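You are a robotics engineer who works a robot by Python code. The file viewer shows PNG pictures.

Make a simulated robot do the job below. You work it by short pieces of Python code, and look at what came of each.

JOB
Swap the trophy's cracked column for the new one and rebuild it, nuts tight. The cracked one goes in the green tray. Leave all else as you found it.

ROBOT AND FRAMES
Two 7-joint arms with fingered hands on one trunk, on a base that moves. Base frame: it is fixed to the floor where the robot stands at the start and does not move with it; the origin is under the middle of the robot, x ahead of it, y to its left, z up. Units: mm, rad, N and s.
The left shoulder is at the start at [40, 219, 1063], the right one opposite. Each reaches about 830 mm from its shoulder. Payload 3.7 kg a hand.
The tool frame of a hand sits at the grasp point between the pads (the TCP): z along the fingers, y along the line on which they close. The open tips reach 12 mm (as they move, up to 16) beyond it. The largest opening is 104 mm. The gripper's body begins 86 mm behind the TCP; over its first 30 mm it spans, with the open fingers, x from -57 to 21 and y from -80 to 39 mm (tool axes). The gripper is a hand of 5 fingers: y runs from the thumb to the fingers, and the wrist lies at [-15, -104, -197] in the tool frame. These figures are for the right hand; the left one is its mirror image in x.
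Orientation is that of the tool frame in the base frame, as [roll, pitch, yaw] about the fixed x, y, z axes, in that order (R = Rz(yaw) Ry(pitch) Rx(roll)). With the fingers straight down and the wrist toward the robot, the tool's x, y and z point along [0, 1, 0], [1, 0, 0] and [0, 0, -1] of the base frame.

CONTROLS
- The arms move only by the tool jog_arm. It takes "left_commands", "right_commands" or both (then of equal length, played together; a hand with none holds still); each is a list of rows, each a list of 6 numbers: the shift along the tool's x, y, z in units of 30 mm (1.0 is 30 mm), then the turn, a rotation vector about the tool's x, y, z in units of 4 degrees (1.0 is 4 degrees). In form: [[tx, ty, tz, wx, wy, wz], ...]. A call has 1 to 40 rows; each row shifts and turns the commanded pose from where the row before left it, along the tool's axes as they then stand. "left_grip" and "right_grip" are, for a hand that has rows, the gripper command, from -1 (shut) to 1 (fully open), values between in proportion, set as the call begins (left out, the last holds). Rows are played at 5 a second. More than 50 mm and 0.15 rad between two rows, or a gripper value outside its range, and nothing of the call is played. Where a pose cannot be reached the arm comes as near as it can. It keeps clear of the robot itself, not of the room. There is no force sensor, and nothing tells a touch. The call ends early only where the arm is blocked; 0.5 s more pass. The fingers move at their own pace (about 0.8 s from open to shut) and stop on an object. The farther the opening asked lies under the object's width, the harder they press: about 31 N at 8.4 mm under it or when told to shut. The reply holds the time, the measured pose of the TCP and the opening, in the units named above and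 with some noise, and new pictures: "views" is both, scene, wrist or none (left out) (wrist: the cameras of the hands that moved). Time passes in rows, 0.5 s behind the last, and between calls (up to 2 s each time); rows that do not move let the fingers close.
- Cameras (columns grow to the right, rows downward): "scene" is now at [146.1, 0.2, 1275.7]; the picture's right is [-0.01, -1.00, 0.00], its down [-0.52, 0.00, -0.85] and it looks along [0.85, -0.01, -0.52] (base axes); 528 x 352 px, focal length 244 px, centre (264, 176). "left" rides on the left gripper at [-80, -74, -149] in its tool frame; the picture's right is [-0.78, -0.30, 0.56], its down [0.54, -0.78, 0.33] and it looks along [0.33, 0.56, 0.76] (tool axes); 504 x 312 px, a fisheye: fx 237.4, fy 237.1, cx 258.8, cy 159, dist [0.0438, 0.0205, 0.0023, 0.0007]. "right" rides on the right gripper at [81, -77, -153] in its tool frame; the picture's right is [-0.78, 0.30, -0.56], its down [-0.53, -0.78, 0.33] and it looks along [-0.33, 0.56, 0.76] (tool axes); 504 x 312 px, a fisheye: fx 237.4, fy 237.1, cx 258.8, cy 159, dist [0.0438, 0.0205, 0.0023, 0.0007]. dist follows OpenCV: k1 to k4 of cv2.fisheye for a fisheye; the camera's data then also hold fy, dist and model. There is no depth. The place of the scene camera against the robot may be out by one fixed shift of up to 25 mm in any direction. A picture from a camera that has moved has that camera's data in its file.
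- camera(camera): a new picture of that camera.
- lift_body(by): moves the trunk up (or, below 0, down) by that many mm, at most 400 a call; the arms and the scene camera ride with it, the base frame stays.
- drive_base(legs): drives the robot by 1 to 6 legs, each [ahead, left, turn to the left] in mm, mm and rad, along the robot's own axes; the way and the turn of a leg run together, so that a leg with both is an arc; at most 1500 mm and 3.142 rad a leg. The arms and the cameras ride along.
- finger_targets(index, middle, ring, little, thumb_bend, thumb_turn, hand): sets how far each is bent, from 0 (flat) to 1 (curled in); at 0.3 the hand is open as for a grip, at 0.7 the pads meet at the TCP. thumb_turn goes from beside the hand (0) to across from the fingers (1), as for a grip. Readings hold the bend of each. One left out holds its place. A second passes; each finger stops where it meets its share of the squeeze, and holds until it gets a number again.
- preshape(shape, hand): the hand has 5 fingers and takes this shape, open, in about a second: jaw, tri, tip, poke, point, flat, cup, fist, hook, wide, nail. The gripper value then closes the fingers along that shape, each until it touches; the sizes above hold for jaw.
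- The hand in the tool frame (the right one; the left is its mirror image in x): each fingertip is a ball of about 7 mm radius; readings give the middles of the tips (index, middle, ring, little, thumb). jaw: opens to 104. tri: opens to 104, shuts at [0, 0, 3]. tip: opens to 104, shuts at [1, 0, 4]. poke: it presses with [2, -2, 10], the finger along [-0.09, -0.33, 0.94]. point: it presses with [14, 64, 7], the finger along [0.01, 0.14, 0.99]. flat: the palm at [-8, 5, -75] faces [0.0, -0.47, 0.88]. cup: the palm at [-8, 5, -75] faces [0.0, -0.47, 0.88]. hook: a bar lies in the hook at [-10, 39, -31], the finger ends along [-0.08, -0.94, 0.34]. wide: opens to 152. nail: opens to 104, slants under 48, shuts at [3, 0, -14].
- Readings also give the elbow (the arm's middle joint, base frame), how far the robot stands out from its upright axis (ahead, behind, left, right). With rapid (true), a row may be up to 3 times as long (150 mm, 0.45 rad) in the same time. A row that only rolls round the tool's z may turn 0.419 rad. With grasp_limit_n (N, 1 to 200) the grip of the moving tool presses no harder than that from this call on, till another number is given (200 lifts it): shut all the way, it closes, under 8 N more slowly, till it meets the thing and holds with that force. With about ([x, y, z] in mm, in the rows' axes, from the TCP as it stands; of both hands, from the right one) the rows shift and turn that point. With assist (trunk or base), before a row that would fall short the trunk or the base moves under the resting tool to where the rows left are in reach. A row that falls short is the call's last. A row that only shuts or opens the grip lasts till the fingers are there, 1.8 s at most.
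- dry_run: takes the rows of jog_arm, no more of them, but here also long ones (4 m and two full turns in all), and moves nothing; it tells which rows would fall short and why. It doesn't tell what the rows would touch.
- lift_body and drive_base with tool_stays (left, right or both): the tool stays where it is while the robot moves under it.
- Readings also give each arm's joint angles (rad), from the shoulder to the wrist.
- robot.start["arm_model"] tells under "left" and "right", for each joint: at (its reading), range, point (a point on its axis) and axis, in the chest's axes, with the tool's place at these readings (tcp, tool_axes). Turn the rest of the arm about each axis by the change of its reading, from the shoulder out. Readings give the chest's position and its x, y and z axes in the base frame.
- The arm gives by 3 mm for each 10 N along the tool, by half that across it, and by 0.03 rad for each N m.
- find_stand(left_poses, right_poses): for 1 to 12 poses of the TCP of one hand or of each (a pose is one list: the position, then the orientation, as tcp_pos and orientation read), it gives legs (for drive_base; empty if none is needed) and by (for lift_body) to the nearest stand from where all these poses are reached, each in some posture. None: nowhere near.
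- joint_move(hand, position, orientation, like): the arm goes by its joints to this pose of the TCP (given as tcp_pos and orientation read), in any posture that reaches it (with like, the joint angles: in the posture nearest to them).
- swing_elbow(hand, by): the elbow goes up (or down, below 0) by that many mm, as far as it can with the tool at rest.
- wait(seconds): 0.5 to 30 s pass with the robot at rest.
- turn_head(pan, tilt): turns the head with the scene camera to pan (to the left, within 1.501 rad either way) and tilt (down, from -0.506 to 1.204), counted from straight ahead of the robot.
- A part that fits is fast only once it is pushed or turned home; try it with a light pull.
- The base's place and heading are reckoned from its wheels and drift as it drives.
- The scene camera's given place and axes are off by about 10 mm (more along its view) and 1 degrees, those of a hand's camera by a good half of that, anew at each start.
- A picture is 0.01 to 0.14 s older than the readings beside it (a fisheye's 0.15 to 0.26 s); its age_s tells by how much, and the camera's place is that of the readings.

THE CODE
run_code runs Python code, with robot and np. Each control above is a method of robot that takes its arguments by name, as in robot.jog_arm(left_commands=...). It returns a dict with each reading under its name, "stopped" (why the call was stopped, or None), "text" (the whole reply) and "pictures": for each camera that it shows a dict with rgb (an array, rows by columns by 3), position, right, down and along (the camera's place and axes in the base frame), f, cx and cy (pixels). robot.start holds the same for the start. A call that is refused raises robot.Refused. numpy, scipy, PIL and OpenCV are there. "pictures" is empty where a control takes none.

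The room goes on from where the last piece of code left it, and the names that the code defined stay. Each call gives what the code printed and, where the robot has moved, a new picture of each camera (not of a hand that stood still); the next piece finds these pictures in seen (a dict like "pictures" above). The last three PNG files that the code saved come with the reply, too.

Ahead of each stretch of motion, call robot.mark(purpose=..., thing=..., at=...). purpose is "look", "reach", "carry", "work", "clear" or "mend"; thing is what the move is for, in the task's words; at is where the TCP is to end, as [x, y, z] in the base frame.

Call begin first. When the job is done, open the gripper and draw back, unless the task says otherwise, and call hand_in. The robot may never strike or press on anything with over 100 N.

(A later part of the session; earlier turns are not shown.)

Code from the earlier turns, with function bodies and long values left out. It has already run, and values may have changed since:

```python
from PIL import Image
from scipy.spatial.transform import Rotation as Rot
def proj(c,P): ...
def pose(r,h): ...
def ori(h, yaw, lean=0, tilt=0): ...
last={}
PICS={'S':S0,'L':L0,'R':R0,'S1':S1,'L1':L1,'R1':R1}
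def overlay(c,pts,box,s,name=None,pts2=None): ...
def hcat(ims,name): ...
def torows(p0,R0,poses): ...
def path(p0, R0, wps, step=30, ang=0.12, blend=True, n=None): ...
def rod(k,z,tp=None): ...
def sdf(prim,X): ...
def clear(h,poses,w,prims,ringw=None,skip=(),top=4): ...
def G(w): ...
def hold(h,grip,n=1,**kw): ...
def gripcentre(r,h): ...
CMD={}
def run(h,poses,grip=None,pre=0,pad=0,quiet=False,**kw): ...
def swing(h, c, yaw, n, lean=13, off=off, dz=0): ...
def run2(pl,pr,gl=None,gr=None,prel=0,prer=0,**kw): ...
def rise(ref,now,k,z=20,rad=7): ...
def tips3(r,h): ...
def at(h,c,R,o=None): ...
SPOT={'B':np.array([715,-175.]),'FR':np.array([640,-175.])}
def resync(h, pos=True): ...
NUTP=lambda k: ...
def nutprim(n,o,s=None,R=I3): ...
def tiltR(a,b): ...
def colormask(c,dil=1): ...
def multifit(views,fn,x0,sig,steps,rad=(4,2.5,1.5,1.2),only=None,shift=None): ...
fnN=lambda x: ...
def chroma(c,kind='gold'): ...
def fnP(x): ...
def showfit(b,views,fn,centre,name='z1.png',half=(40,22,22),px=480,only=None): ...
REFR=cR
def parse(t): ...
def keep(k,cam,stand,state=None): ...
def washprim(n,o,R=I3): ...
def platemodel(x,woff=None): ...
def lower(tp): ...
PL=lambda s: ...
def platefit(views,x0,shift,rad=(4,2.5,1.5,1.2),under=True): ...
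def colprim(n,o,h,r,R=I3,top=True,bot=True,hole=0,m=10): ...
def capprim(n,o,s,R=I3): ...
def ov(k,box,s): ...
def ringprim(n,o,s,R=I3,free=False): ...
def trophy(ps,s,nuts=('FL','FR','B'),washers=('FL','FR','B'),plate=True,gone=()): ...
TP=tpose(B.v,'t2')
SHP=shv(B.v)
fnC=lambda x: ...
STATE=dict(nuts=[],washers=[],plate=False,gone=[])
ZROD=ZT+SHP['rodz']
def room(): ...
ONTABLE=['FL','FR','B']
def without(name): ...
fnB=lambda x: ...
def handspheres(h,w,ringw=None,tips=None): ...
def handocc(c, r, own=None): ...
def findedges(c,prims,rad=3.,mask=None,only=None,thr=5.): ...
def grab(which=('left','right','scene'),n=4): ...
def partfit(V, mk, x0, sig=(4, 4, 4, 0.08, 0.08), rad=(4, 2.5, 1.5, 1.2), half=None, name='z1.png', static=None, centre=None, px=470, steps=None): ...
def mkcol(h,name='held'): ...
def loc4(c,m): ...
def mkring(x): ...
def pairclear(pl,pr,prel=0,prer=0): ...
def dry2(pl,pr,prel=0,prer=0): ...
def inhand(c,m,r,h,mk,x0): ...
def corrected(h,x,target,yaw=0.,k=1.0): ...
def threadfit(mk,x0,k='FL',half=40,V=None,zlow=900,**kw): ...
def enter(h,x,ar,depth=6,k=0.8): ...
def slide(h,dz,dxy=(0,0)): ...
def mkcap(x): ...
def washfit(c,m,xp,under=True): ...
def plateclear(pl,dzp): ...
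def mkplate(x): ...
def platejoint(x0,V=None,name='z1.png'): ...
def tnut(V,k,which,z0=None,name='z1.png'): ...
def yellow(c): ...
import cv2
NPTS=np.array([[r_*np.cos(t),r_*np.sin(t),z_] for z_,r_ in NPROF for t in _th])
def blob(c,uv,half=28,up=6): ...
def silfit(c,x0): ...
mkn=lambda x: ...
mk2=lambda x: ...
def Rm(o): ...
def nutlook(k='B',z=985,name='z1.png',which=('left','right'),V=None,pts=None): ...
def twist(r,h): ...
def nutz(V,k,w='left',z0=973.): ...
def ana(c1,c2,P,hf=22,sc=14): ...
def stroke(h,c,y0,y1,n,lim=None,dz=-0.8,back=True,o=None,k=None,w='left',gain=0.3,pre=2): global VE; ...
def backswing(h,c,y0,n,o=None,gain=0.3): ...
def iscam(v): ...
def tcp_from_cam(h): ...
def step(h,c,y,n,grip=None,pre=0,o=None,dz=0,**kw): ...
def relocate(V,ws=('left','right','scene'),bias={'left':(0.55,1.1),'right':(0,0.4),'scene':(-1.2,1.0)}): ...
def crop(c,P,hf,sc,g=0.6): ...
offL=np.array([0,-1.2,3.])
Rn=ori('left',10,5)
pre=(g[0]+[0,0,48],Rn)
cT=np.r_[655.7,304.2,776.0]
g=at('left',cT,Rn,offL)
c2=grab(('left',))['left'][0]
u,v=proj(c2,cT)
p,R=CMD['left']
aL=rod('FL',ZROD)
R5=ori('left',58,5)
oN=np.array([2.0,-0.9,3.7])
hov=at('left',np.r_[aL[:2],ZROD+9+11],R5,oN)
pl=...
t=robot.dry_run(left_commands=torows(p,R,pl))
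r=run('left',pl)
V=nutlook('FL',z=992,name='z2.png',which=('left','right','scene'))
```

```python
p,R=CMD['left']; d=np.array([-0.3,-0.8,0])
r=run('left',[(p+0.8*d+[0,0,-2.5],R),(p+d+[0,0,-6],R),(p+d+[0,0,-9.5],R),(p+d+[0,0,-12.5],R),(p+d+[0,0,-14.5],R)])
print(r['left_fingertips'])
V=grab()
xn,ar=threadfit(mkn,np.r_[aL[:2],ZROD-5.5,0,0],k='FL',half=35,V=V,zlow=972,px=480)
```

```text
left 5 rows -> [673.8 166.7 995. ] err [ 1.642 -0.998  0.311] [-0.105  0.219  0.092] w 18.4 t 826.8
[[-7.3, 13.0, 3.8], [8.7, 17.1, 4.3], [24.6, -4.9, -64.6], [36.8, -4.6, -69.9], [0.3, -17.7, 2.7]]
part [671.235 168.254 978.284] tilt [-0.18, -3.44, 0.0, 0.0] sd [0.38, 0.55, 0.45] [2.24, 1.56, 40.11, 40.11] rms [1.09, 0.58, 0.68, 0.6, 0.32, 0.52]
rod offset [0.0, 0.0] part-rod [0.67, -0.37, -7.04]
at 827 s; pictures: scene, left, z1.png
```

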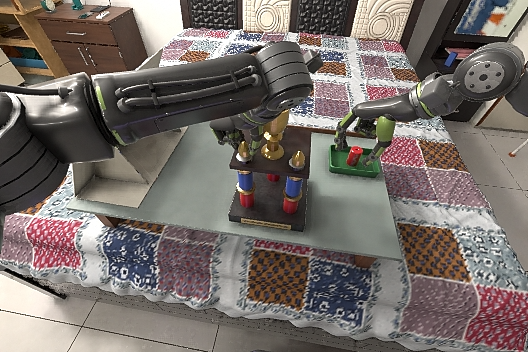

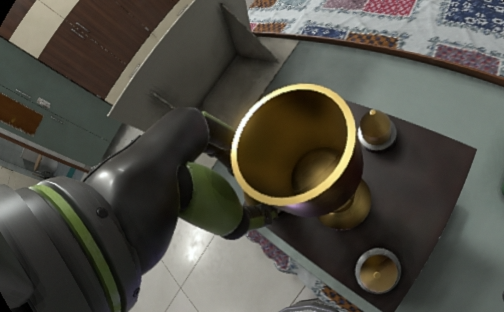

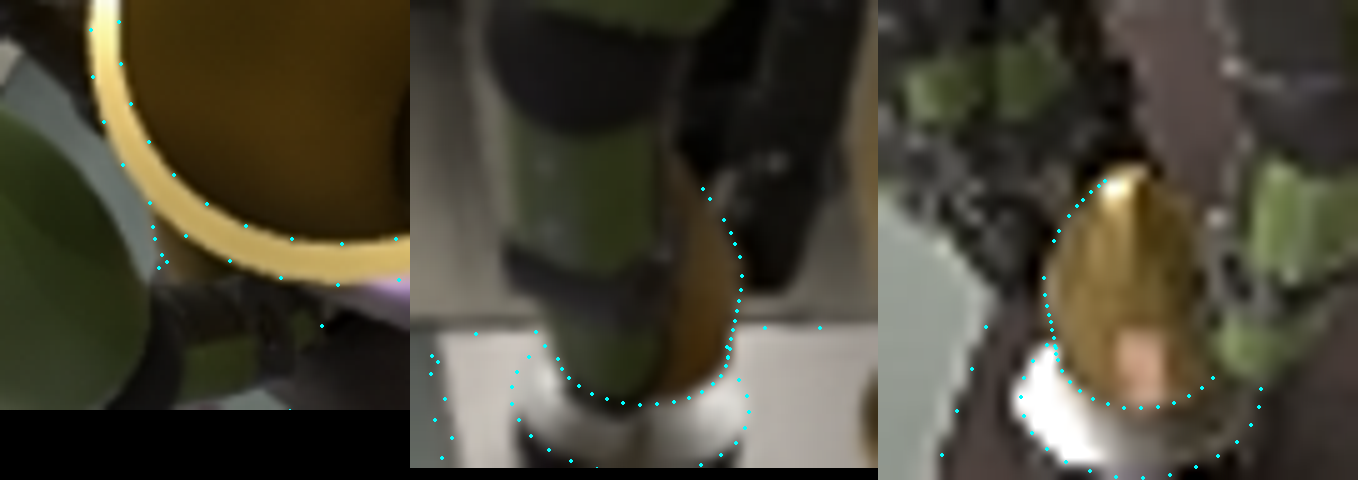

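```python
CMD['left']=(CMD['left'][0]+[0.7,-0.6,0.6],CMD['left'][1])
p,R=CMD['left']
cL_=np.r_[670.6,168.5,984.3]
pd=p+[-0.5,0.2,-4.8]
o1=R.T@(np.r_[cL_[:2],985.]-pd); print(o1)
robot.mark(purpose='work',thing='front left nut: screw it on clockwise',at=[float(v) for v in cL_+[0,0,3]])
pl_=[(p+0.5*(pd-p),R),(pd,R)]
sv=CMD['left']; CMD['left']=(pd,R); pl_+=swing('left',np.r_[cL_[:2],985.],0,9,lean=5,off=o1,dz=-0.5); CMD['left']=sv
print(clear('left',pl_,19,room(),0))
r=run('left',pl_)
print(r['left_fingertips'],gripcentre(r,'left'))
VE=grab(('right',)); print(nutz(VE,'FL','right',z0=974))
nutlook('FL',V=VE,which=('right',),name='z1.png');
oL=np.array([0,0.3,3.])
pb=swing('left',cL_,75,11,off=oL); print(clear('left',pb,40,room(),0))
backswing('left',cL_,75,11,o=oL)
V=nutlook('FL',name='z2.png',which=('left','right','scene'))
xn,ar=threadfit(mkn,np.r_[aL[:2],974,0,0],k='FL',half=35,V=V,zlow=972,px=480,name='z3.png')
print(nutz(V,'FL','right',z0=974),nutz(V,'FL','scene',z0=974),last['left_joint angles'])
```

```text
[2.598 0.088 5.282]
[(7.2, 'rodFL', 8, [-0.0, -16.0, 2.0]), (8.3, 'washFL', 10, [9.0, 16.0, 4.0]), (11.3, 'cup', 10, [-10.0, 28.0, -60.0]), (16.8, 'plate', 10, [9.0, 16.0, 4.0])]
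left 11 rows -> [670.9 165.4 990.4] err [ 0.388 -0.972  0.411] [-0.099  0.034 -0.106] w 17.8 t 829.3
[[-7.3, 13.0, 3.8], [8.7, 17.1, 4.3], [24.4, -4.0, -64.7], [36.6, -5.1, -71.7], [0.3, -17.7, 2.7]] (array([670.574, 169.705]), np.float64(10.879188423672314), array([987.256, 985.334, 987.694]))
(np.float64(973.22), np.float64(0.4), 37)
[(8.6, 'washFL', 10, [9.0, 27.0, 4.0]), (12.8, 'plate', 10, [9.0, 27.0, 4.0]), (13.8, 'cup', 0, [-10.0, 32.0, -60.0]), (17.4, 'rodFL', 3, [9.0, 27.0, 4.0])]
    back err [-1.3 -1.4 -0.6] [-0.16 -0.02 -0.02]
Traceback (most recent call last):
  File "code95", line 7, in threadfit
    x,b=partfit(V,mk2,np.r_[x0,0,0],sig=(4,4,4,0.1,0.1,0.7,0.7),half=half,static=st_,steps=[.05]*3+[2e-4]*2+[.05]*2,centre=a+[0,0,12],**kw)
        ~~~~~~~^^^^^^^^^^^^^^^^^^^^^^^^^^^^^^^^^^^^^^^^^^^^^^^^^^^^^^^^^^^^^^^^^^^^^^^^^^^^^^^^^^^^^^^^^^^^^^^^^^^^^^^^^^^^^^^^^^^^^^^^^^^^
  File "code74", line 57, in partfit
    Ep=findedges(cm,pm+st_,rd,m,lambda s:s in nm); Es=findedges(cm,st_+pm,rd,m,lambda s:s not in nm)
  File "code74", line 41, in findedges
    H,W=mask.shape; ii=np.clip(np.round(proj(c,P)).astype(int).reshape(-1,2),0,[W-1,H-1]); k=mask[ii[:,1],ii[:,0]]>np.linalg.norm(P-Cp,axis=1)+4
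                                        ~~~~^^^^^
  File "code3", line 27, in proj
    return uv if len(uv)>1 else uv[0]
                                ~~^^^
IndexError: index 0 is out of bounds for axis 0 with size 0
at 833 s; pictures: scene, left, z1.png, z2.png
```

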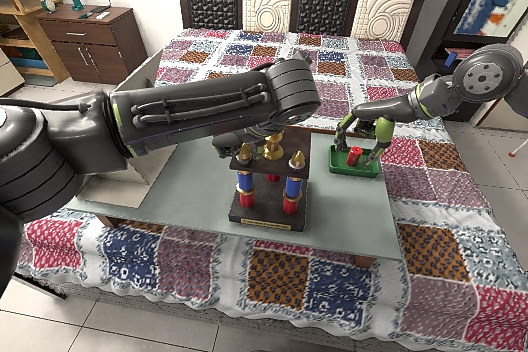

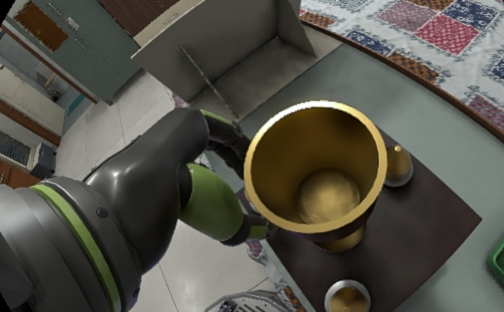

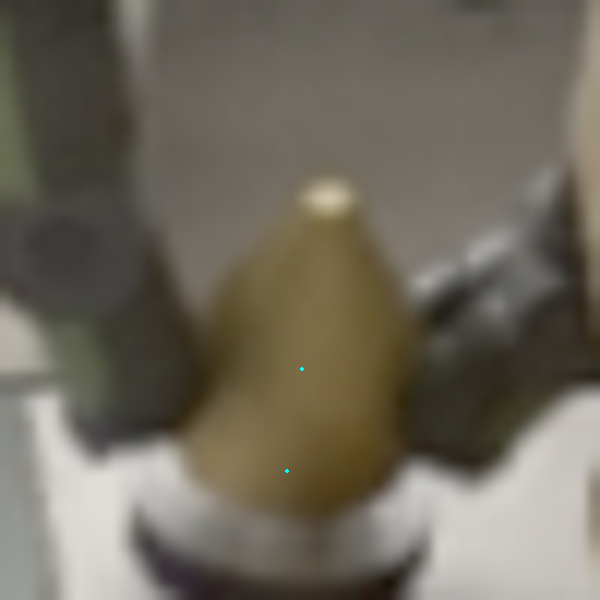

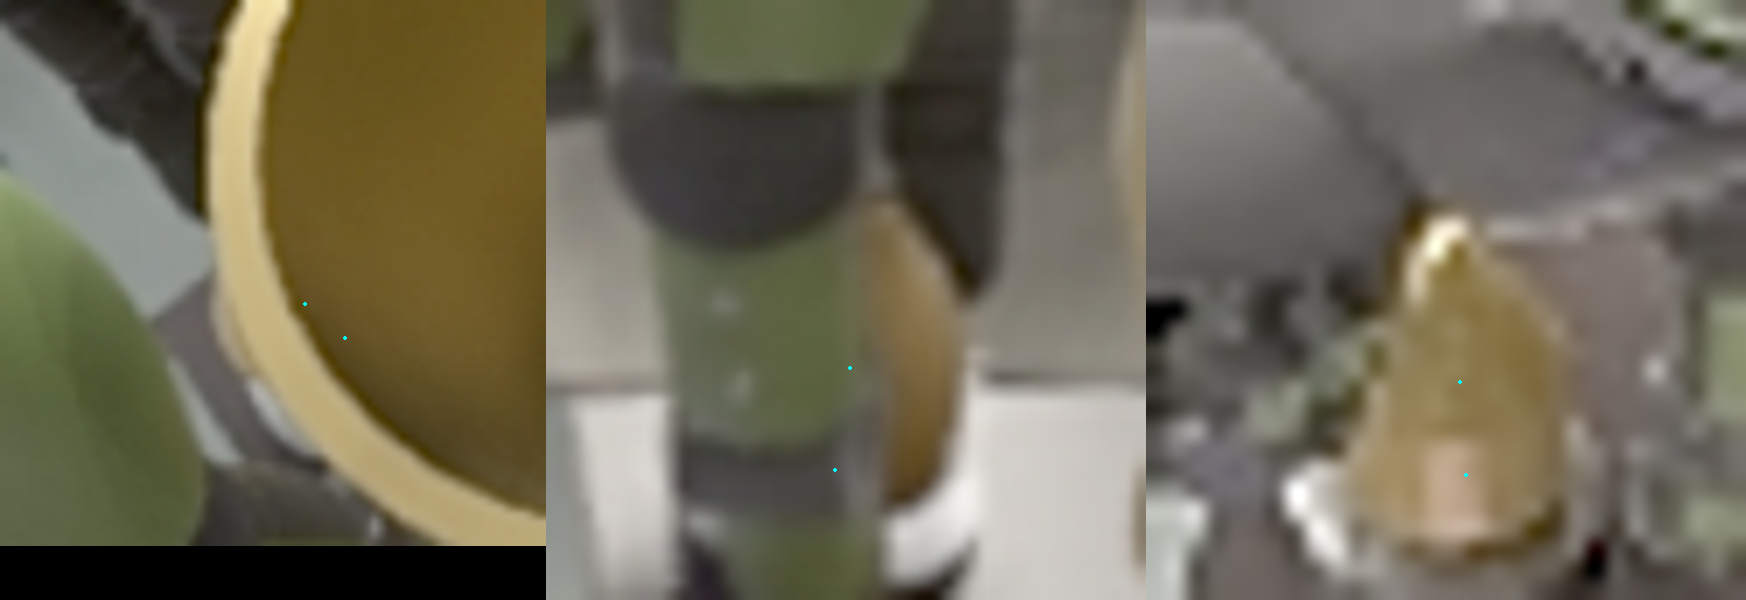

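```python
print(last['left_joint angles'])
CMD['left']=(CMD['left'][0]+[-0.3,-0.4,0],CMD['left'][1])
cL_=np.r_[670.6,168.8,984.3]
for i in range(6):
    tw=stroke('left',cL_,75,-20,14,lim=18 if i==0 else None,dz=-0.7,o=oL,k='FL',w='right')
loc4(*grab(('scene',))['scene']); loc4(*VE['right'])
```

```text
[1.639, -0.14, -1.574, 1.321, 1.018, -1.866, 2.327]
end err [-1.  -0.  -0.8] rot [-0.02 -0.03 -0.15] w 17.2 twist 1.2 [[-9.0, 15.9, 3.9], [9.8, 16.0, 4.0], [-0.8, -17.0, 3.1]] None 837.3 z [972.49, 0.41, 35.0]
    back err [-0.7  0.1 -0. ] [-0.25 -0.18 -0.15]
end err [ 0.9 -0.5 -1.1] rot [0.19 0.2  0.13] w 16.7 twist -0.7 [[-9.0, 15.0, 4.2], [7.8, 15.6, 3.9], [0.1, -17.7, 2.9]] None 846.2 z [972.3, 0.42, 32.0]
    back err [ 0.1 -0.7  0.5] [ 0.06  0.33 -0.28]
end err [-0.1 -1.4 -1.1] rot [ 0.07 -0.3   0.13] w 17.5 twist 0.4 [[-9.2, 15.2, 3.5], [9.3, 14.6, 4.0], [-0.3, -17.7, 2.3]] None 855.1 z [972.04, 0.42, 33.0]
    back err [ 0.2 -2.  -2.5] [0.05 0.04 0.31]
end err [-0.2 -0.1 -2.1] rot [-0.26  0.13  0.41] w 19.7 twist 0.4 [[-8.8, 14.9, 3.4], [9.4, 15.6, 4.4], [-0.1, -18.2, 2.5]] None 864.4 z [971.91, 0.42, 34.0]
    back err [-0.4  0.5 -0.9] [-0.06 -0.11  0.18]
end err [ 0.8  0.6 -1.7] rot [-0.13 -0.17 -0.05] w 16.9 twist -0.6 [[-9.7, 14.0, 4.2], [7.7, 14.1, 4.2], [-0.4, -18.2, 2.7]] None 873.0 z [971.34, 0.43, 31.0]
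    back err [-0.5 -1.5  0.2] [ 0.06  0.1  -0.04]
end err [ 0.1 -1.3 -1.1] rot [0.22 0.13 0.03] w 17.2 twist -0.1 [[-8.8, 13.4, 3.4], [9.1, 14.6, 3.8], [0.2, -18.1, 3.1]] None 882.2 z [971.23, 0.41, 34.0]
    back err [ 0.7 -1.  -1.5] [-0.15 -0.2   0.28]
trophy [702.127 112.717 768.962] -0.09 [0.61, 0.15, 0.74] 0.5 476
trophy [703.811 111.569 768.544] -0.08 [0.12, 0.21, 0.25] 0.64 519
at 887 s; pictures: scene, left
```

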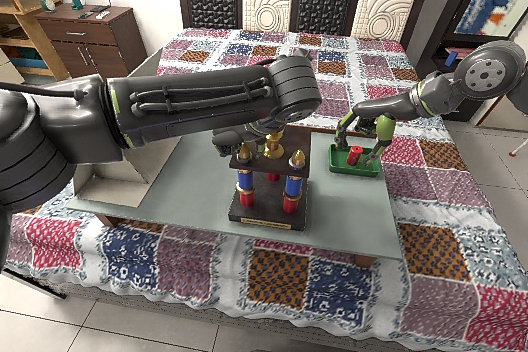

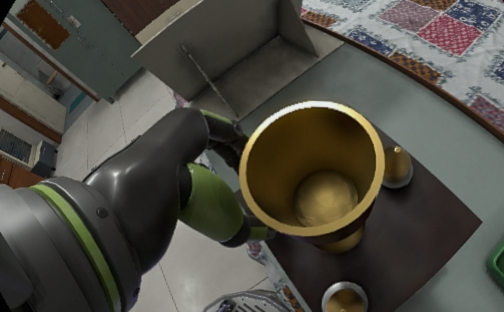

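```python
cL_=np.r_[670.6,168.8,983.9]
for i in range(5):
    tw=stroke('left',cL_,75,-20,14,dz=-0.3,o=oL,k='FL',w='right')
    if abs(tw)>3.5: break
loc4(*grab(('scene',))['scene']); loc4(*VE['right'])
```

```text
end err [-2.1 -1.7 -1.2] rot [ 0.19  0.38 -0.2 ] w 19.8 twist -0.9 [[-9.6, 15.6, 3.5], [8.5, 17.4, 2.5], [0.4, -15.9, 1.8]] None 890.9 z [970.99, 0.41, 33.0]
    back err [-1.1 -1.4 -1.7] [-0.19  0.28  0.07]
end err [-1.1 -0.6 -2. ] rot [0.3  0.17 0.24] w 17.5 twist -0.1 [[-8.2, 15.9, 3.4], [8.6, 15.5, 4.0], [0.3, -18.1, 3.4]] None 899.8 z [970.9, 0.42, 35.0]
    back err [ 0.  -0.2 -1. ] [0.03 0.22 0.18]
end err [ 0.9 -0.2 -2. ] rot [ 0.23  0.31 -0.01] w 17.5 twist -0.3 [[-9.3, 13.8, 4.9], [8.3, 15.6, 3.9], [-0.2, -18.1, 3.4]] None 908.6 z [970.64, 0.41, 33.0]
    back err [ 0.6 -0.6 -2.2] [-0.17  0.16 -0.09]
end err [ 0.3 -0.1 -0. ] rot [0.37 0.02 0.38] w 17.6 twist -0.8 [[-8.7, 15.1, 3.7], [9.4, 14.6, 2.6], [1.2, -18.1, 3.2]] None 917.4 z [970.35, 0.4, 36.0]
    back err [-0.1  0.2 -1.5] [-0.05 -0.05  0.  ]
end err [ 0.9 -0.7 -1. ] rot [0.17 0.15 0.37] w 17.8 twist 1.1 [[-8.5, 15.0, 4.2], [9.3, 15.0, 4.4], [-0.7, -18.1, 1.7]] None 926.1 z [970.27, 0.41, 37.0]
    back err [-0.7 -0.2  0.2] [0.04 0.28 0.29]
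trophy [702.517 112.464 768.562] -0.11 [0.61, 0.15, 0.74] 0.57 473
trophy [702.272 112.177 768.367] -0.16 [0.12, 0.21, 0.25] 0.65 515
at 930 s; pictures: scene
```

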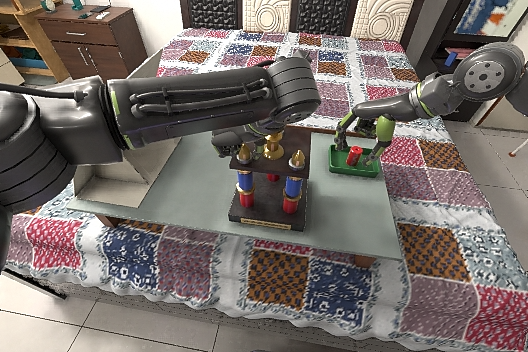

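```python
def steps(h,c,ys,o,first=True,lim=22,nres=0,hard=False):
    for i,y in enumerate(ys):
        kw={}; g_=None; pre=0
        if i==0 and first: kw=dict(grasp_limit_n=200 if hard else lim); g_=-1; pre=2
        elif nres>=1 and not hard: kw=dict(grasp_limit_n=200); g_=-1; hard=True
        et=step(h,c,y,3,g_,pre,o=o,**kw); tw=twist(last,h); F_=np.array(last[h+'_fingertips'])
        if tw>3.5: nres+=1
        if abs(et[0])>4 or last[h+'_grip_width']<12 or min(F_[0,1],F_[1,1],-F_[4,1])<10.5 or nres>=3: return 'stop',nres,hard
    return 'end',nres,hard
res=steps('left',cL_,(56,37,18,-1,-20),oL); print(res)
VE=grab(('right',)); print(nutz(VE,'FL','right',z0=970)); loc4(*VE['right'])
```

```text
yaw 56 err(tool) [0.9 0.8 1.4] rot [0.4  0.14 0.16] w 19.4 twist 2.8 [[-7.4, 16.1, 3.3], [9.6, 14.1, 4.3], [-1.7, -18.5, 2.7]] None 932.6
yaw 37 err(tool) [0.9 0.6 1.4] rot [-0.03  0.23  0.32] w 18.7 twist 1.9 [[-9.1, 14.5, 4.2], [9.6, 14.1, 4.3], [-1.7, -18.5, 2.7]] None 933.7
yaw 18 err(tool) [0.4 0.1 0.6] rot [0.47 0.   0.21] w 17.7 twist 1.9 [[-9.1, 14.5, 4.2], [9.6, 14.1, 4.3], [-1.7, -18.5, 2.7]] None 934.7
yaw -1 err(tool) [1.3 0.9 1.3] rot [ 0.11 -0.2   0.37] w 17.6 twist 3.3 [[-9.1, 14.5, 4.2], [10.8, 14.8, 3.1], [-2.4, -17.8, 3.1]] None 935.8
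yaw -20 err(tool) [1.6 1.  2.4] rot [ 0.33 -0.08  0.52] w 17.7 twist 3.3 [[-7.9, 14.8, 3.9], [9.7, 13.2, 3.1], [-2.4, -17.8, 3.1]] None 937.0
('end', 0, False)
(np.float64(969.97), np.float64(0.42), 33)
trophy [703.598 111.227 769.459] -0.09 [0.12, 0.2, 0.25] 0.59 518
at 937 s; pictures: scene, left
```

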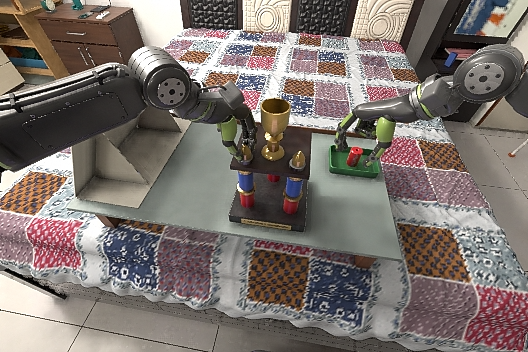

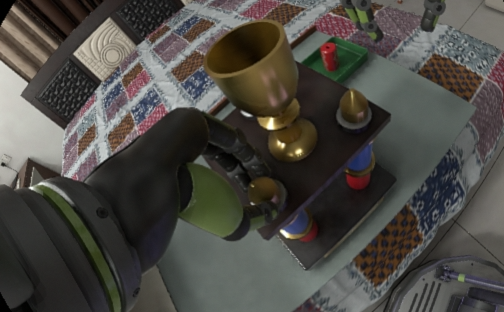

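```python
TPs=TP.copy(); Ss={k:(list(v) if isinstance(v,list) else v) for k,v in STATE.items()}
try:
    STATE.update(nuts=['FL']); TP[:]=[701.2,108.5,768.22,-0.002]
    for _ in range(2): TP[:]=loc4(REFR,None)
    TP[2]=768.22; TPo=TP.copy(); print('old',nutz({'right':(REFR,None)},'FL','right',z0=970))
    a0=crop(REFR,rod('FL',982),22,12)
    STATE.update(nuts=['FL','FR','B']); TP[:]=TPs
    for _ in range(2): TP[:]=loc4(*VE['right'])
    TP[2]=768.22; print('now',nutz(VE,'FL','right',z0=970))
    a1=crop(VE['right'][0],rod('FL',982),22,12)
finally:
    TP[:]=TPs; STATE.update(Ss)
Image.fromarray(np.hstack([a0,a1])).save('z1.png')
```

```text
trophy [701.001 111.91  767.435] -0.99 [0.11, 0.22, 0.26] 0.72 502
trophy [700.871 112.101 767.53 ] -1.17 [0.11, 0.21, 0.26] 0.62 513
old (np.float64(970.38), np.float64(0.42), 49)
trophy [703.606 111.267 769.34 ] -0.06 [0.11, 0.2, 0.24] 0.61 540
trophy [703.611 111.259 769.349] -0.06 [0.11, 0.2, 0.24] 0.6 540
now (np.float64(969.95), np.float64(0.42), 33)
at 937 s; pictures: z1.png
```

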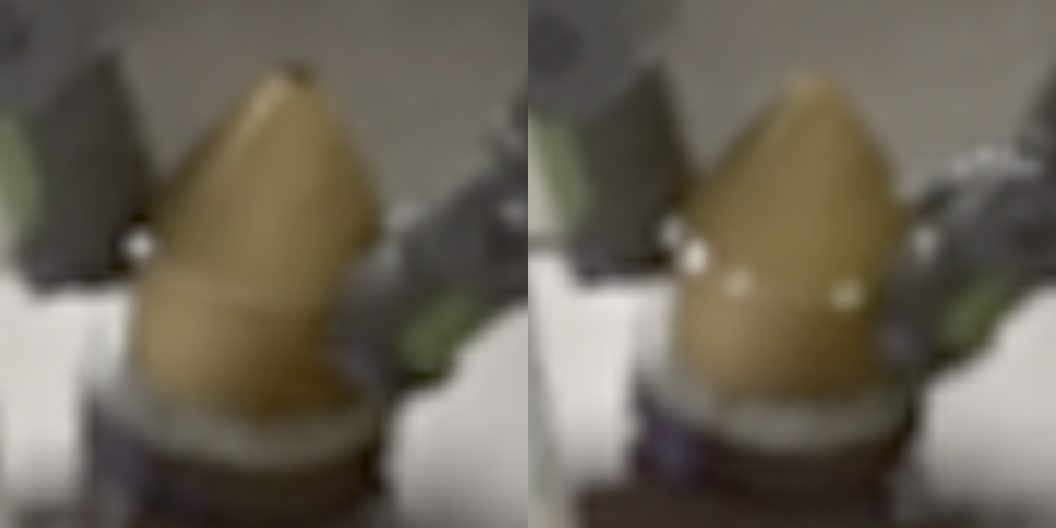

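```python
cL_=np.r_[670.6,168.8,983.6]
backswing('left',cL_,75,14,o=oL)
res=steps('left',cL_,(59,43,27,11,-5,-20),oL,hard=True,nres=-2); print(res)
VE=grab(('right',)); print(nutz(VE,'FL','right',z0=970)); loc4(*VE['right'])
```

```text
back err [-0.5 -0.2 -1.9] [0.13 0.37 0.08]
yaw 59 err(tool) [ 0.7 -0.4  2.1] rot [0.46 0.05 0.63] w 15.9 twist 4.2 [[-9.4, 15.4, 4.2], [11.2, 13.9, 2.0], [-3.3, -16.8, 2.8]] None 943.5
yaw 43 err(tool) [1.3 0.7 1.6] rot [0.5  0.04 0.74] w 15.3 twist 6.7 [[-9.9, 13.8, 4.5], [11.7, 12.9, 1.5], [-5.8, -17.5, 3.3]] None 944.6
yaw 27 err(tool) [ 0.5 -0.8  2.3] rot [ 0.62 -0.22  1.14] w 15.0 twist 6.0 [[-10.8, 14.0, 4.3], [11.3, 12.1, 1.2], [-5.8, -17.5, 3.3]] None 945.6
yaw 11 err(tool) [ 3.1 -0.3  1.7] rot [ 0.65 -0.07  0.97] w 14.9 twist 6.4 [[-10.9, 15.0, 4.5], [12.1, 11.0, 2.7], [-5.8, -17.5, 3.3]] None 946.6
yaw -5 err(tool) [-2.1  2.5 -2.7] rot [-0.17 -0.52  0.32] w 6.9 twist -5.8 [[-3.6, 3.4, 1.4], [5.9, 10.7, 1.7], [6.9, 6.9, -4.8]] None 947.6
('stop', 2, True)
(np.float64(969.34), np.float64(0.63), 22)
trophy [701.925 111.479 768.113] -0.12 [0.2, 0.36, 0.45] 0.92 316
at 948 s; pictures: scene, left
```

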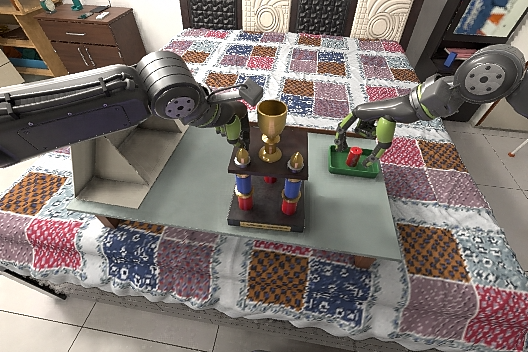

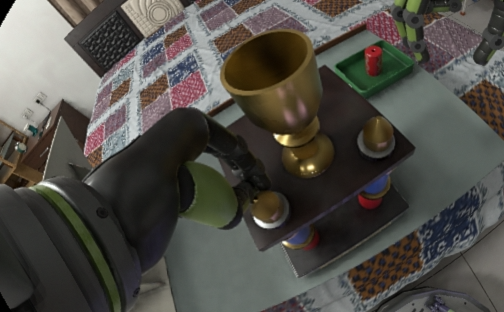

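```python
STATE['nuts']=['FL','FR','B']
V=grab()
def tilted(x):
    Rt=Rot.from_rotvec([x[4],x[5],0]).as_matrix(); o=np.array(x[:3]); out=[]
    for q in trophy([x[0],x[1],x[2],x[3]],SHP,**STATE):
        q=list(q); q[2]=o+Rt@(np.array(q[2])-o); q[3]=Rt@q[3]; out.append(tuple(q))
    return out
print([ (q[0],q[1],type(q[3])) for q in trophy(TP,SHP,**STATE)][:4])
best=None
for dx,dy,ty in ((0,0,0),(-6,3,0),(-4,2,-0.02),(-10,4,0),(0,0,-0.03)):
    b=multifit([V[w] for w in ('scene','right','left')],tilted,np.r_[TP[0]+dx,TP[1]+dy,TP[2],TP[3],0,ty],[10,10,3,0.05,0.05,0.05],[.05]*3+[1e-4]*3,rad=(4,3,2,1.5,1.2),shift=[1,1,1])
    print(b.v['x'][:3],np.degrees(b.v['x'][3:]),b.rms)
    if best is None or sum(b.rms)<sum(best.rms): best=b
ims=[]
for (c,m),cm in zip([V[w] for w in ('scene','right','left')],best.cams):
    u,v=proj(c,[TP[0],TP[1],920]); hf=75 if 'dist' not in c else 125
    ims.append(overlay(c,findedges(cm,tilted(best.v['x']),1.2,m)['shown'],(int(u)-hf,max(0,int(v)-hf),int(u)+hf,max(0,int(v)-hf)+2*hf),4 if hf==75 else 2))
hcat(ims,'z1.png')
```

```text
[('box', 'base', <class 'numpy.ndarray'>), ('rev', 'redFL', <class 'numpy.ndarray'>), ('rev', 'ringFL', <class 'numpy.ndarray'>), ('rev', 'blueFL', <class 'numpy.ndarray'>)]
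[700.314 113.228 768.263] [ 0.421  0.    -0.001] [0.72, 0.66, 0.74]
[697.05  114.323 768.788] [ 2.486 -0.     0.   ] [0.58, 0.63, 0.65]
[699.86  113.756 768.885] [ 1.337 -0.003 -1.159] [0.73, 0.67, 0.8]
[694.051 114.712 770.025] [0.805 0.    0.001] [0.77, 0.69, 0.69]
[700.966 113.552 768.961] [ 1.748 -0.007 -1.359] [0.74, 0.62, 0.7]
at 948 s; pictures: z1.png
```

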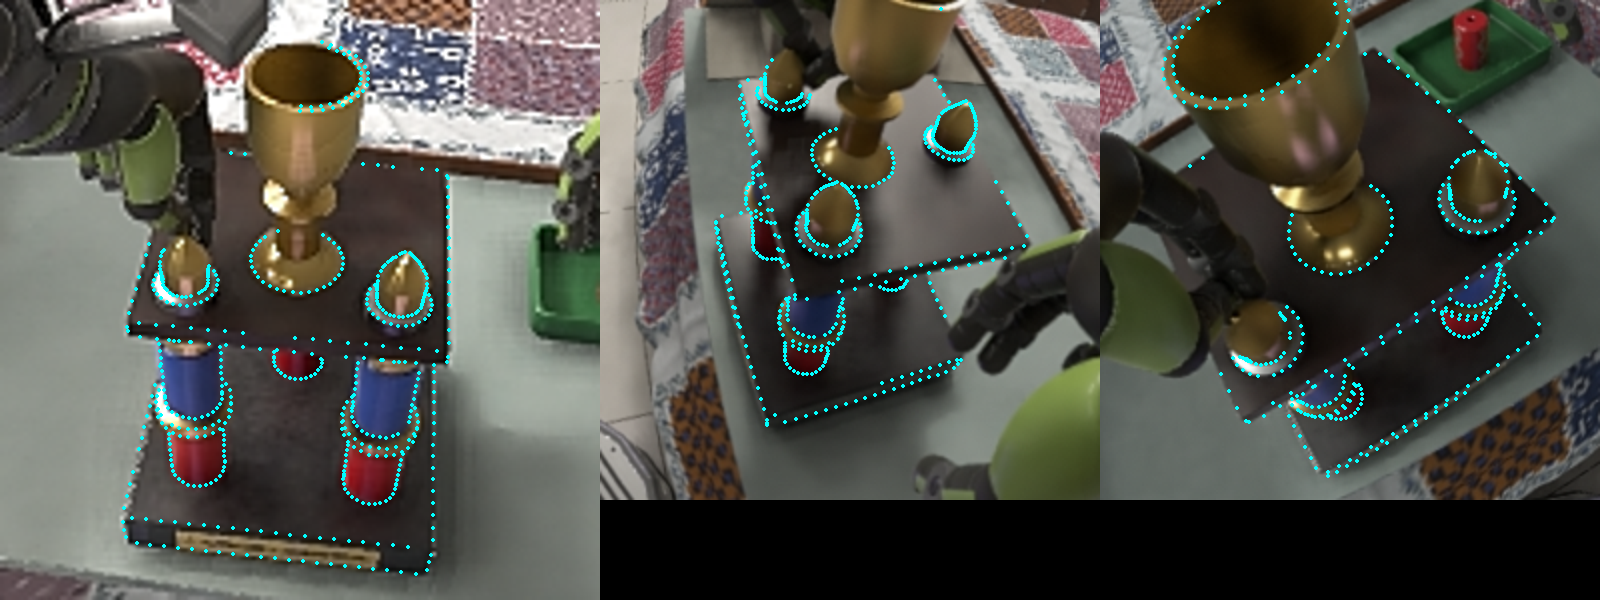

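```python
TP[:]=[697.05,114.3,768.22,np.radians(2.49)]
relocate(V)
pm_,R_m=pose(last,'left'); print('nut in tool',R_m.T@(rod('FL',984)-pm_), rod('FL',0), pm_)
Tt=np.array(last['left_fingertips'])[[0,1,4]]@R_m.T+pm_; print(Tt, sdf(nutprim('n',rod('FL',971)),Tt)-7)
p,R=CMD['left']; dirn=np.r_[(Tt.mean(0)-rod('FL',0))[:2],0]; dirn/=np.linalg.norm(dirn); print(dirn)
pl=path(p,R,[(p+2.5*dirn+[0,0,8],R),(p+3*dirn+[0,0,34],R)],step=12)
print(clear('left',pl,8,room(),0))
```

```text
left [696.85 111.49 769.56] 2.31
right [697.28 114.1  768.29] 2.54
scene [698.13 115.04 768.04] 2.8
TP [697.418 113.545 768.22 ] 2.5485786937567094
nut in tool [  1.517 -10.822   5.293] [661.988 169.053   0.   ] [672.7 167.9 989.6]
[[675.782 163.811 989.086]
 [683.829 172.368 986.705]
 [680.184 175.123 992.773]] [-3.943  2.458  1.397]
[0.997 0.077 0.   ]
[(-7.0, 'nutFL', 0, [-0.0, -16.0, -7.0]), (11.8, 'washFL', 0, [9.0, 11.0, 4.0]), (13.1, 'cup', 3, [-9.0, 22.0, -21.0]), (19.2, 'plate', 0, [9.0, 11.0, 4.0])]
at 948 s; pictures: none, as the robot has not moved
```

```python
robot.mark(purpose='clear',thing='front left nut',at=[680.,290.,1040.])
r=run('left',pl)
V=grab()
relocate(V)
print([(k,w,nutz(V,k,w,z0=970.7)) for k,w in (('FL','right'),('FR','right'),('B','right'))])
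nutlook('FL',V=V,which=('left','right','scene'),name='z1.png');
```

```text
left 4 rows -> [ 673.9  170.5 1019.5] err [ 0.549  0.771 -1.023] [ 0.039 -0.149  0.232] w 0.0 t 949.0
left [698.87 114.24 766.61] 3.01
right [697.93 114.83 768.85] 2.81
scene [697.99 115.21 768.7 ] 2.83
TP [698.264 114.76  768.22 ] 2.8848145270195684
[('FL', 'right', (np.float64(970.52), np.float64(0.37), 55)), ('FR', 'right', (np.float64(970.01), np.float64(0.39), 55)), ('B', 'right', (np.float64(970.51), np.float64(0.35), 58))]
at 949 s; pictures: scene, left, z1.png
```

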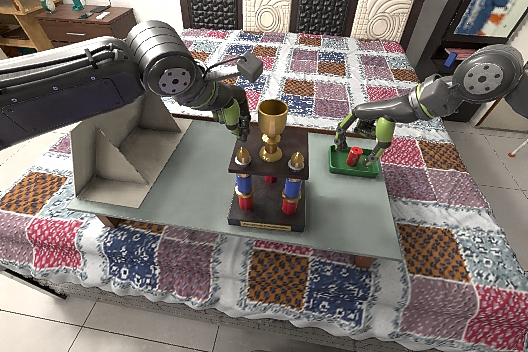

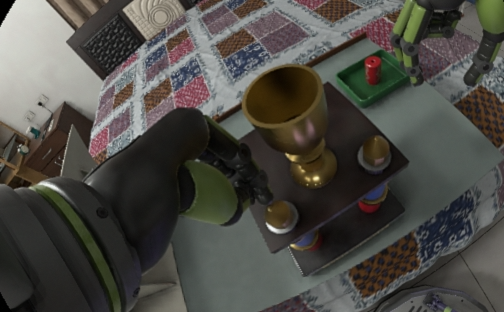

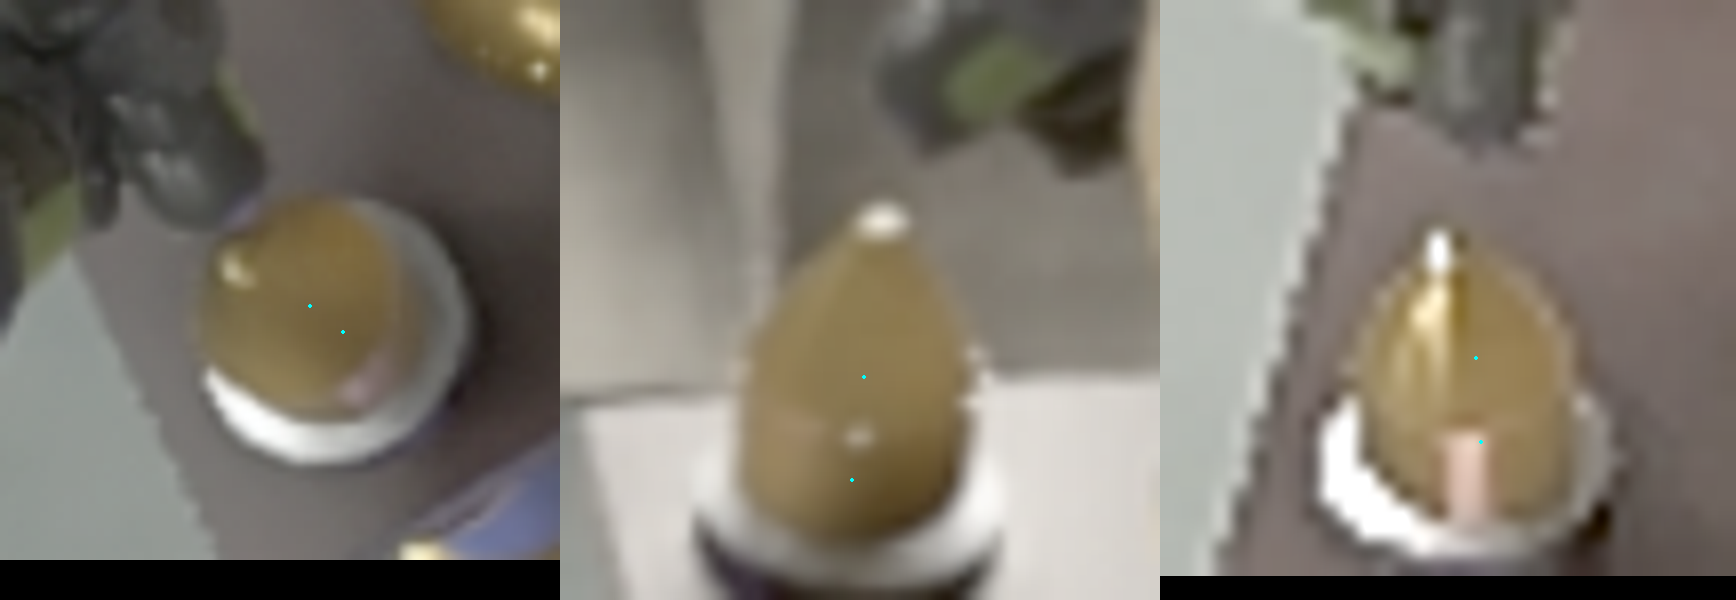

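```python
import linecache
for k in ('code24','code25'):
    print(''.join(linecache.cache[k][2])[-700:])
pL,RL=CMD['left']; pR,RR=CMD['right']
RLe=ori('left',-20,10); RRe=ori('right',35,10)
pl=path(pL,RL,[(pL+[-14,45,18],ori('left',-10,12)),(np.array([585,320,1075.]),RLe)],step=30)
pr=path(pR,RR,[(np.array([600,-135,1060.]),RRe)],step=30)
print(len(pl),len(pr),clear('left',pl,104,room(),0),clear('right',pr,104,room(),0),pairclear(pl,pr))
print(clear('left',[CMD['left']],104,room(),0))
dry2(pl,pr)
```

```text
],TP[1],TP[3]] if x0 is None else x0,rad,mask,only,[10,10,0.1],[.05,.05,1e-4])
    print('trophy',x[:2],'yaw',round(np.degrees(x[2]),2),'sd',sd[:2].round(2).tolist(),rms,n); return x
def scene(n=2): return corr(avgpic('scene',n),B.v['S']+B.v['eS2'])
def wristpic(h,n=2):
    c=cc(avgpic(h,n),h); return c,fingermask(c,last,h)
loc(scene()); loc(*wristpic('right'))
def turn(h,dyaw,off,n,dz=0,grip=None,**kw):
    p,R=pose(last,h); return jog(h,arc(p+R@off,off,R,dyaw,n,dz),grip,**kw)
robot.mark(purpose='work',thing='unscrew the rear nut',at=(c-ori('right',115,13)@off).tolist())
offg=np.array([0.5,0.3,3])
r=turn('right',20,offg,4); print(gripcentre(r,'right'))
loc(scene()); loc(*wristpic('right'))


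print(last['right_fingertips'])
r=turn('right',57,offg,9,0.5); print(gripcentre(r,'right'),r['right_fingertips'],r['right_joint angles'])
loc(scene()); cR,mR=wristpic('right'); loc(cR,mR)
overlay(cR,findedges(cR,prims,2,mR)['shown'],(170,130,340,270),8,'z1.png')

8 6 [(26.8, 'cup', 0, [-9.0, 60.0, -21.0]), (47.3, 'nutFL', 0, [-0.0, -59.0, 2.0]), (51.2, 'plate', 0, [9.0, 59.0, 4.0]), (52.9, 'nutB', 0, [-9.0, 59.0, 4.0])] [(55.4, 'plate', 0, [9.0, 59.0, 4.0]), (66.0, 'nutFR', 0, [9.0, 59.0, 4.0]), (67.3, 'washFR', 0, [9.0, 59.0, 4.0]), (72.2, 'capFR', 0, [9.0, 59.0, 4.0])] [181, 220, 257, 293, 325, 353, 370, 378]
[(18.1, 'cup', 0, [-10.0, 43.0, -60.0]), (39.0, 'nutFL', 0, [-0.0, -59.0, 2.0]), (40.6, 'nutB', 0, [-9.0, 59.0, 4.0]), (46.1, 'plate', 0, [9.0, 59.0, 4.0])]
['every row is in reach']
at 949 s; pictures: scene
```

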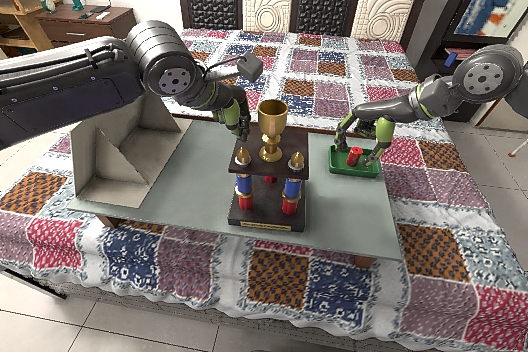

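```python
robot.mark(purpose='clear',thing='trophy: both hands open and draw back',at=[585.,320.,1075.])
r=run2(pl,pr,1,1)
V=grab(n=6)
relocate(V)
print([(k,w,float(nutz(V,k,w,z0=970.7)[0])) for w in ('left','right') for k in ('FL','FR','B')])
ims=[]
for w,hf,sc in (('scene',75,5),('left',95,4),('right',95,4)):
    ims.append(Image.fromarray(crop(V[w][0],np.array([TP[0],TP[1],915]),hf,sc,0.75)))
hcat(ims,'z1.png')
hcat([Image.fromarray(crop(V['scene'][0],np.array([905,-130,790.]),36,8,0.8)),Image.fromarray(crop(V['right'][0],np.array([905,-130,790.]),48,6,0.7))],'z2.png')
Image.fromarray(np.vstack([cv2.resize(np.asarray(c['rgb']).astype(np.uint8)[40:290,40:440],None,fx=2.4,fy=2.4,interpolation=cv2.INTER_CUBIC) for c in (PICS['S2'],V['scene'][0])])).save('z3.png')
```

```text
left 8 rows -> [ 584.   321.1 1075.4] err [-1.   1.1  0.4] [ 0.179 -0.1    0.25 ] w 97.0 t 951.1
right 8 rows -> [ 598.5 -135.  1058.9] err [-1.5  0.  -1.1] [ 0.185 -0.118 -0.246] w 100.7 t 951.1
left [697.24 113.9  768.85] 2.87
right [698.48 114.15 767.94] 2.79
scene [698.23 115.18 768.46] 2.83
TP [697.983 114.412 768.22 ] 2.8292837411636427
[('FL', 'left', 970.88), ('FR', 'left', 971.05), ('B', 'left', 970.8), ('FL', 'right', 970.25), ('FR', 'right', 969.33), ('B', 'right', 970.99)]
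at 952 s; pictures: scene, right, left, z2.png, z3.png
```

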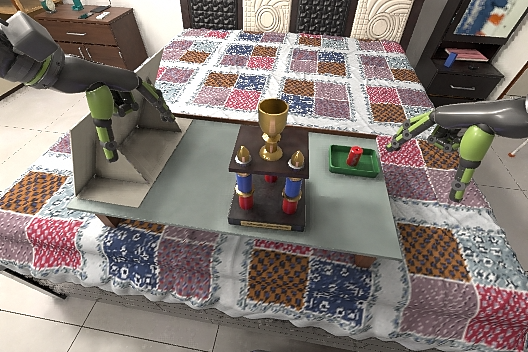

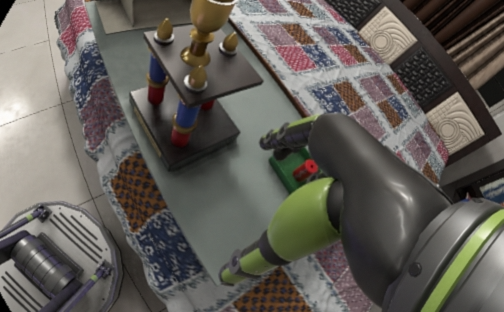

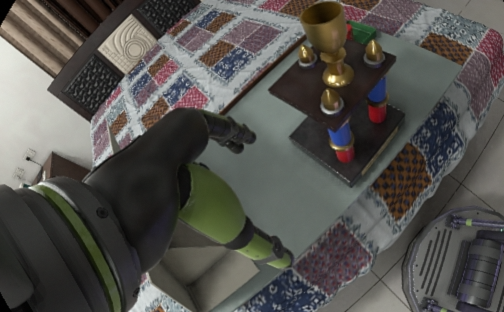

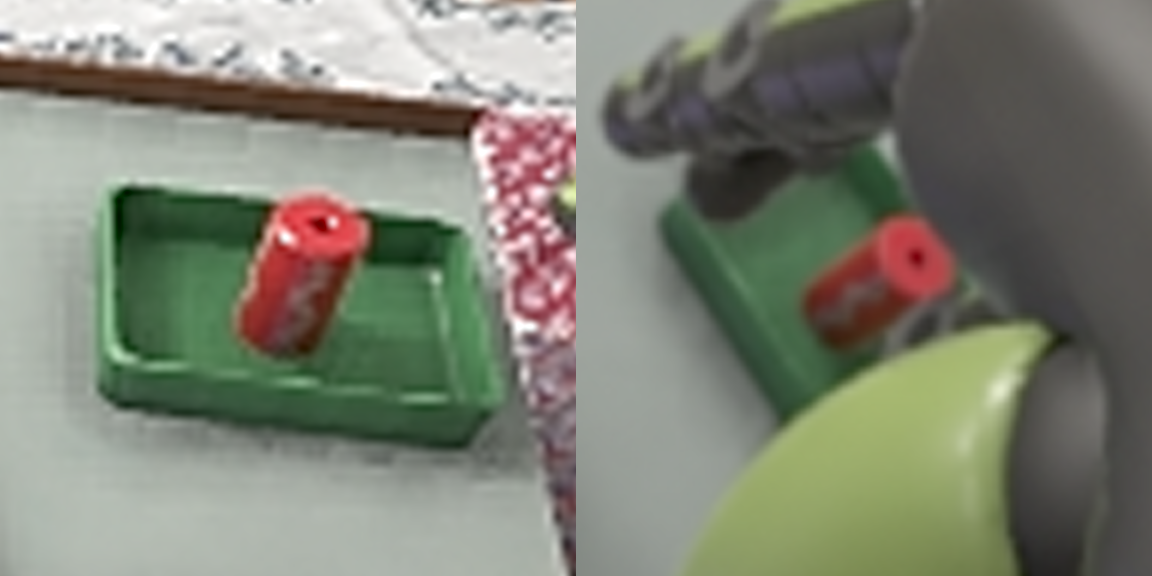

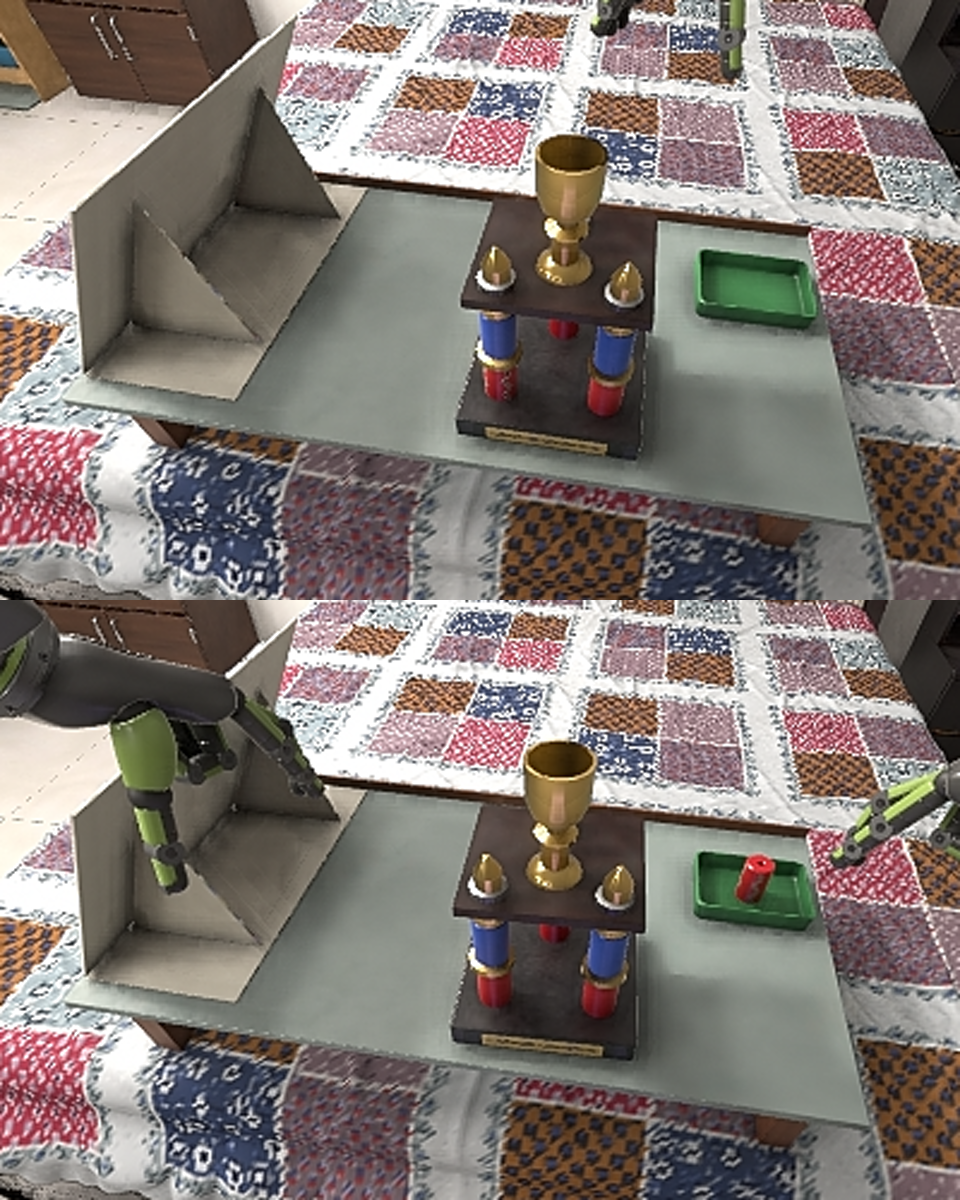

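Request:
hand_in()

```text
Handed in.
```

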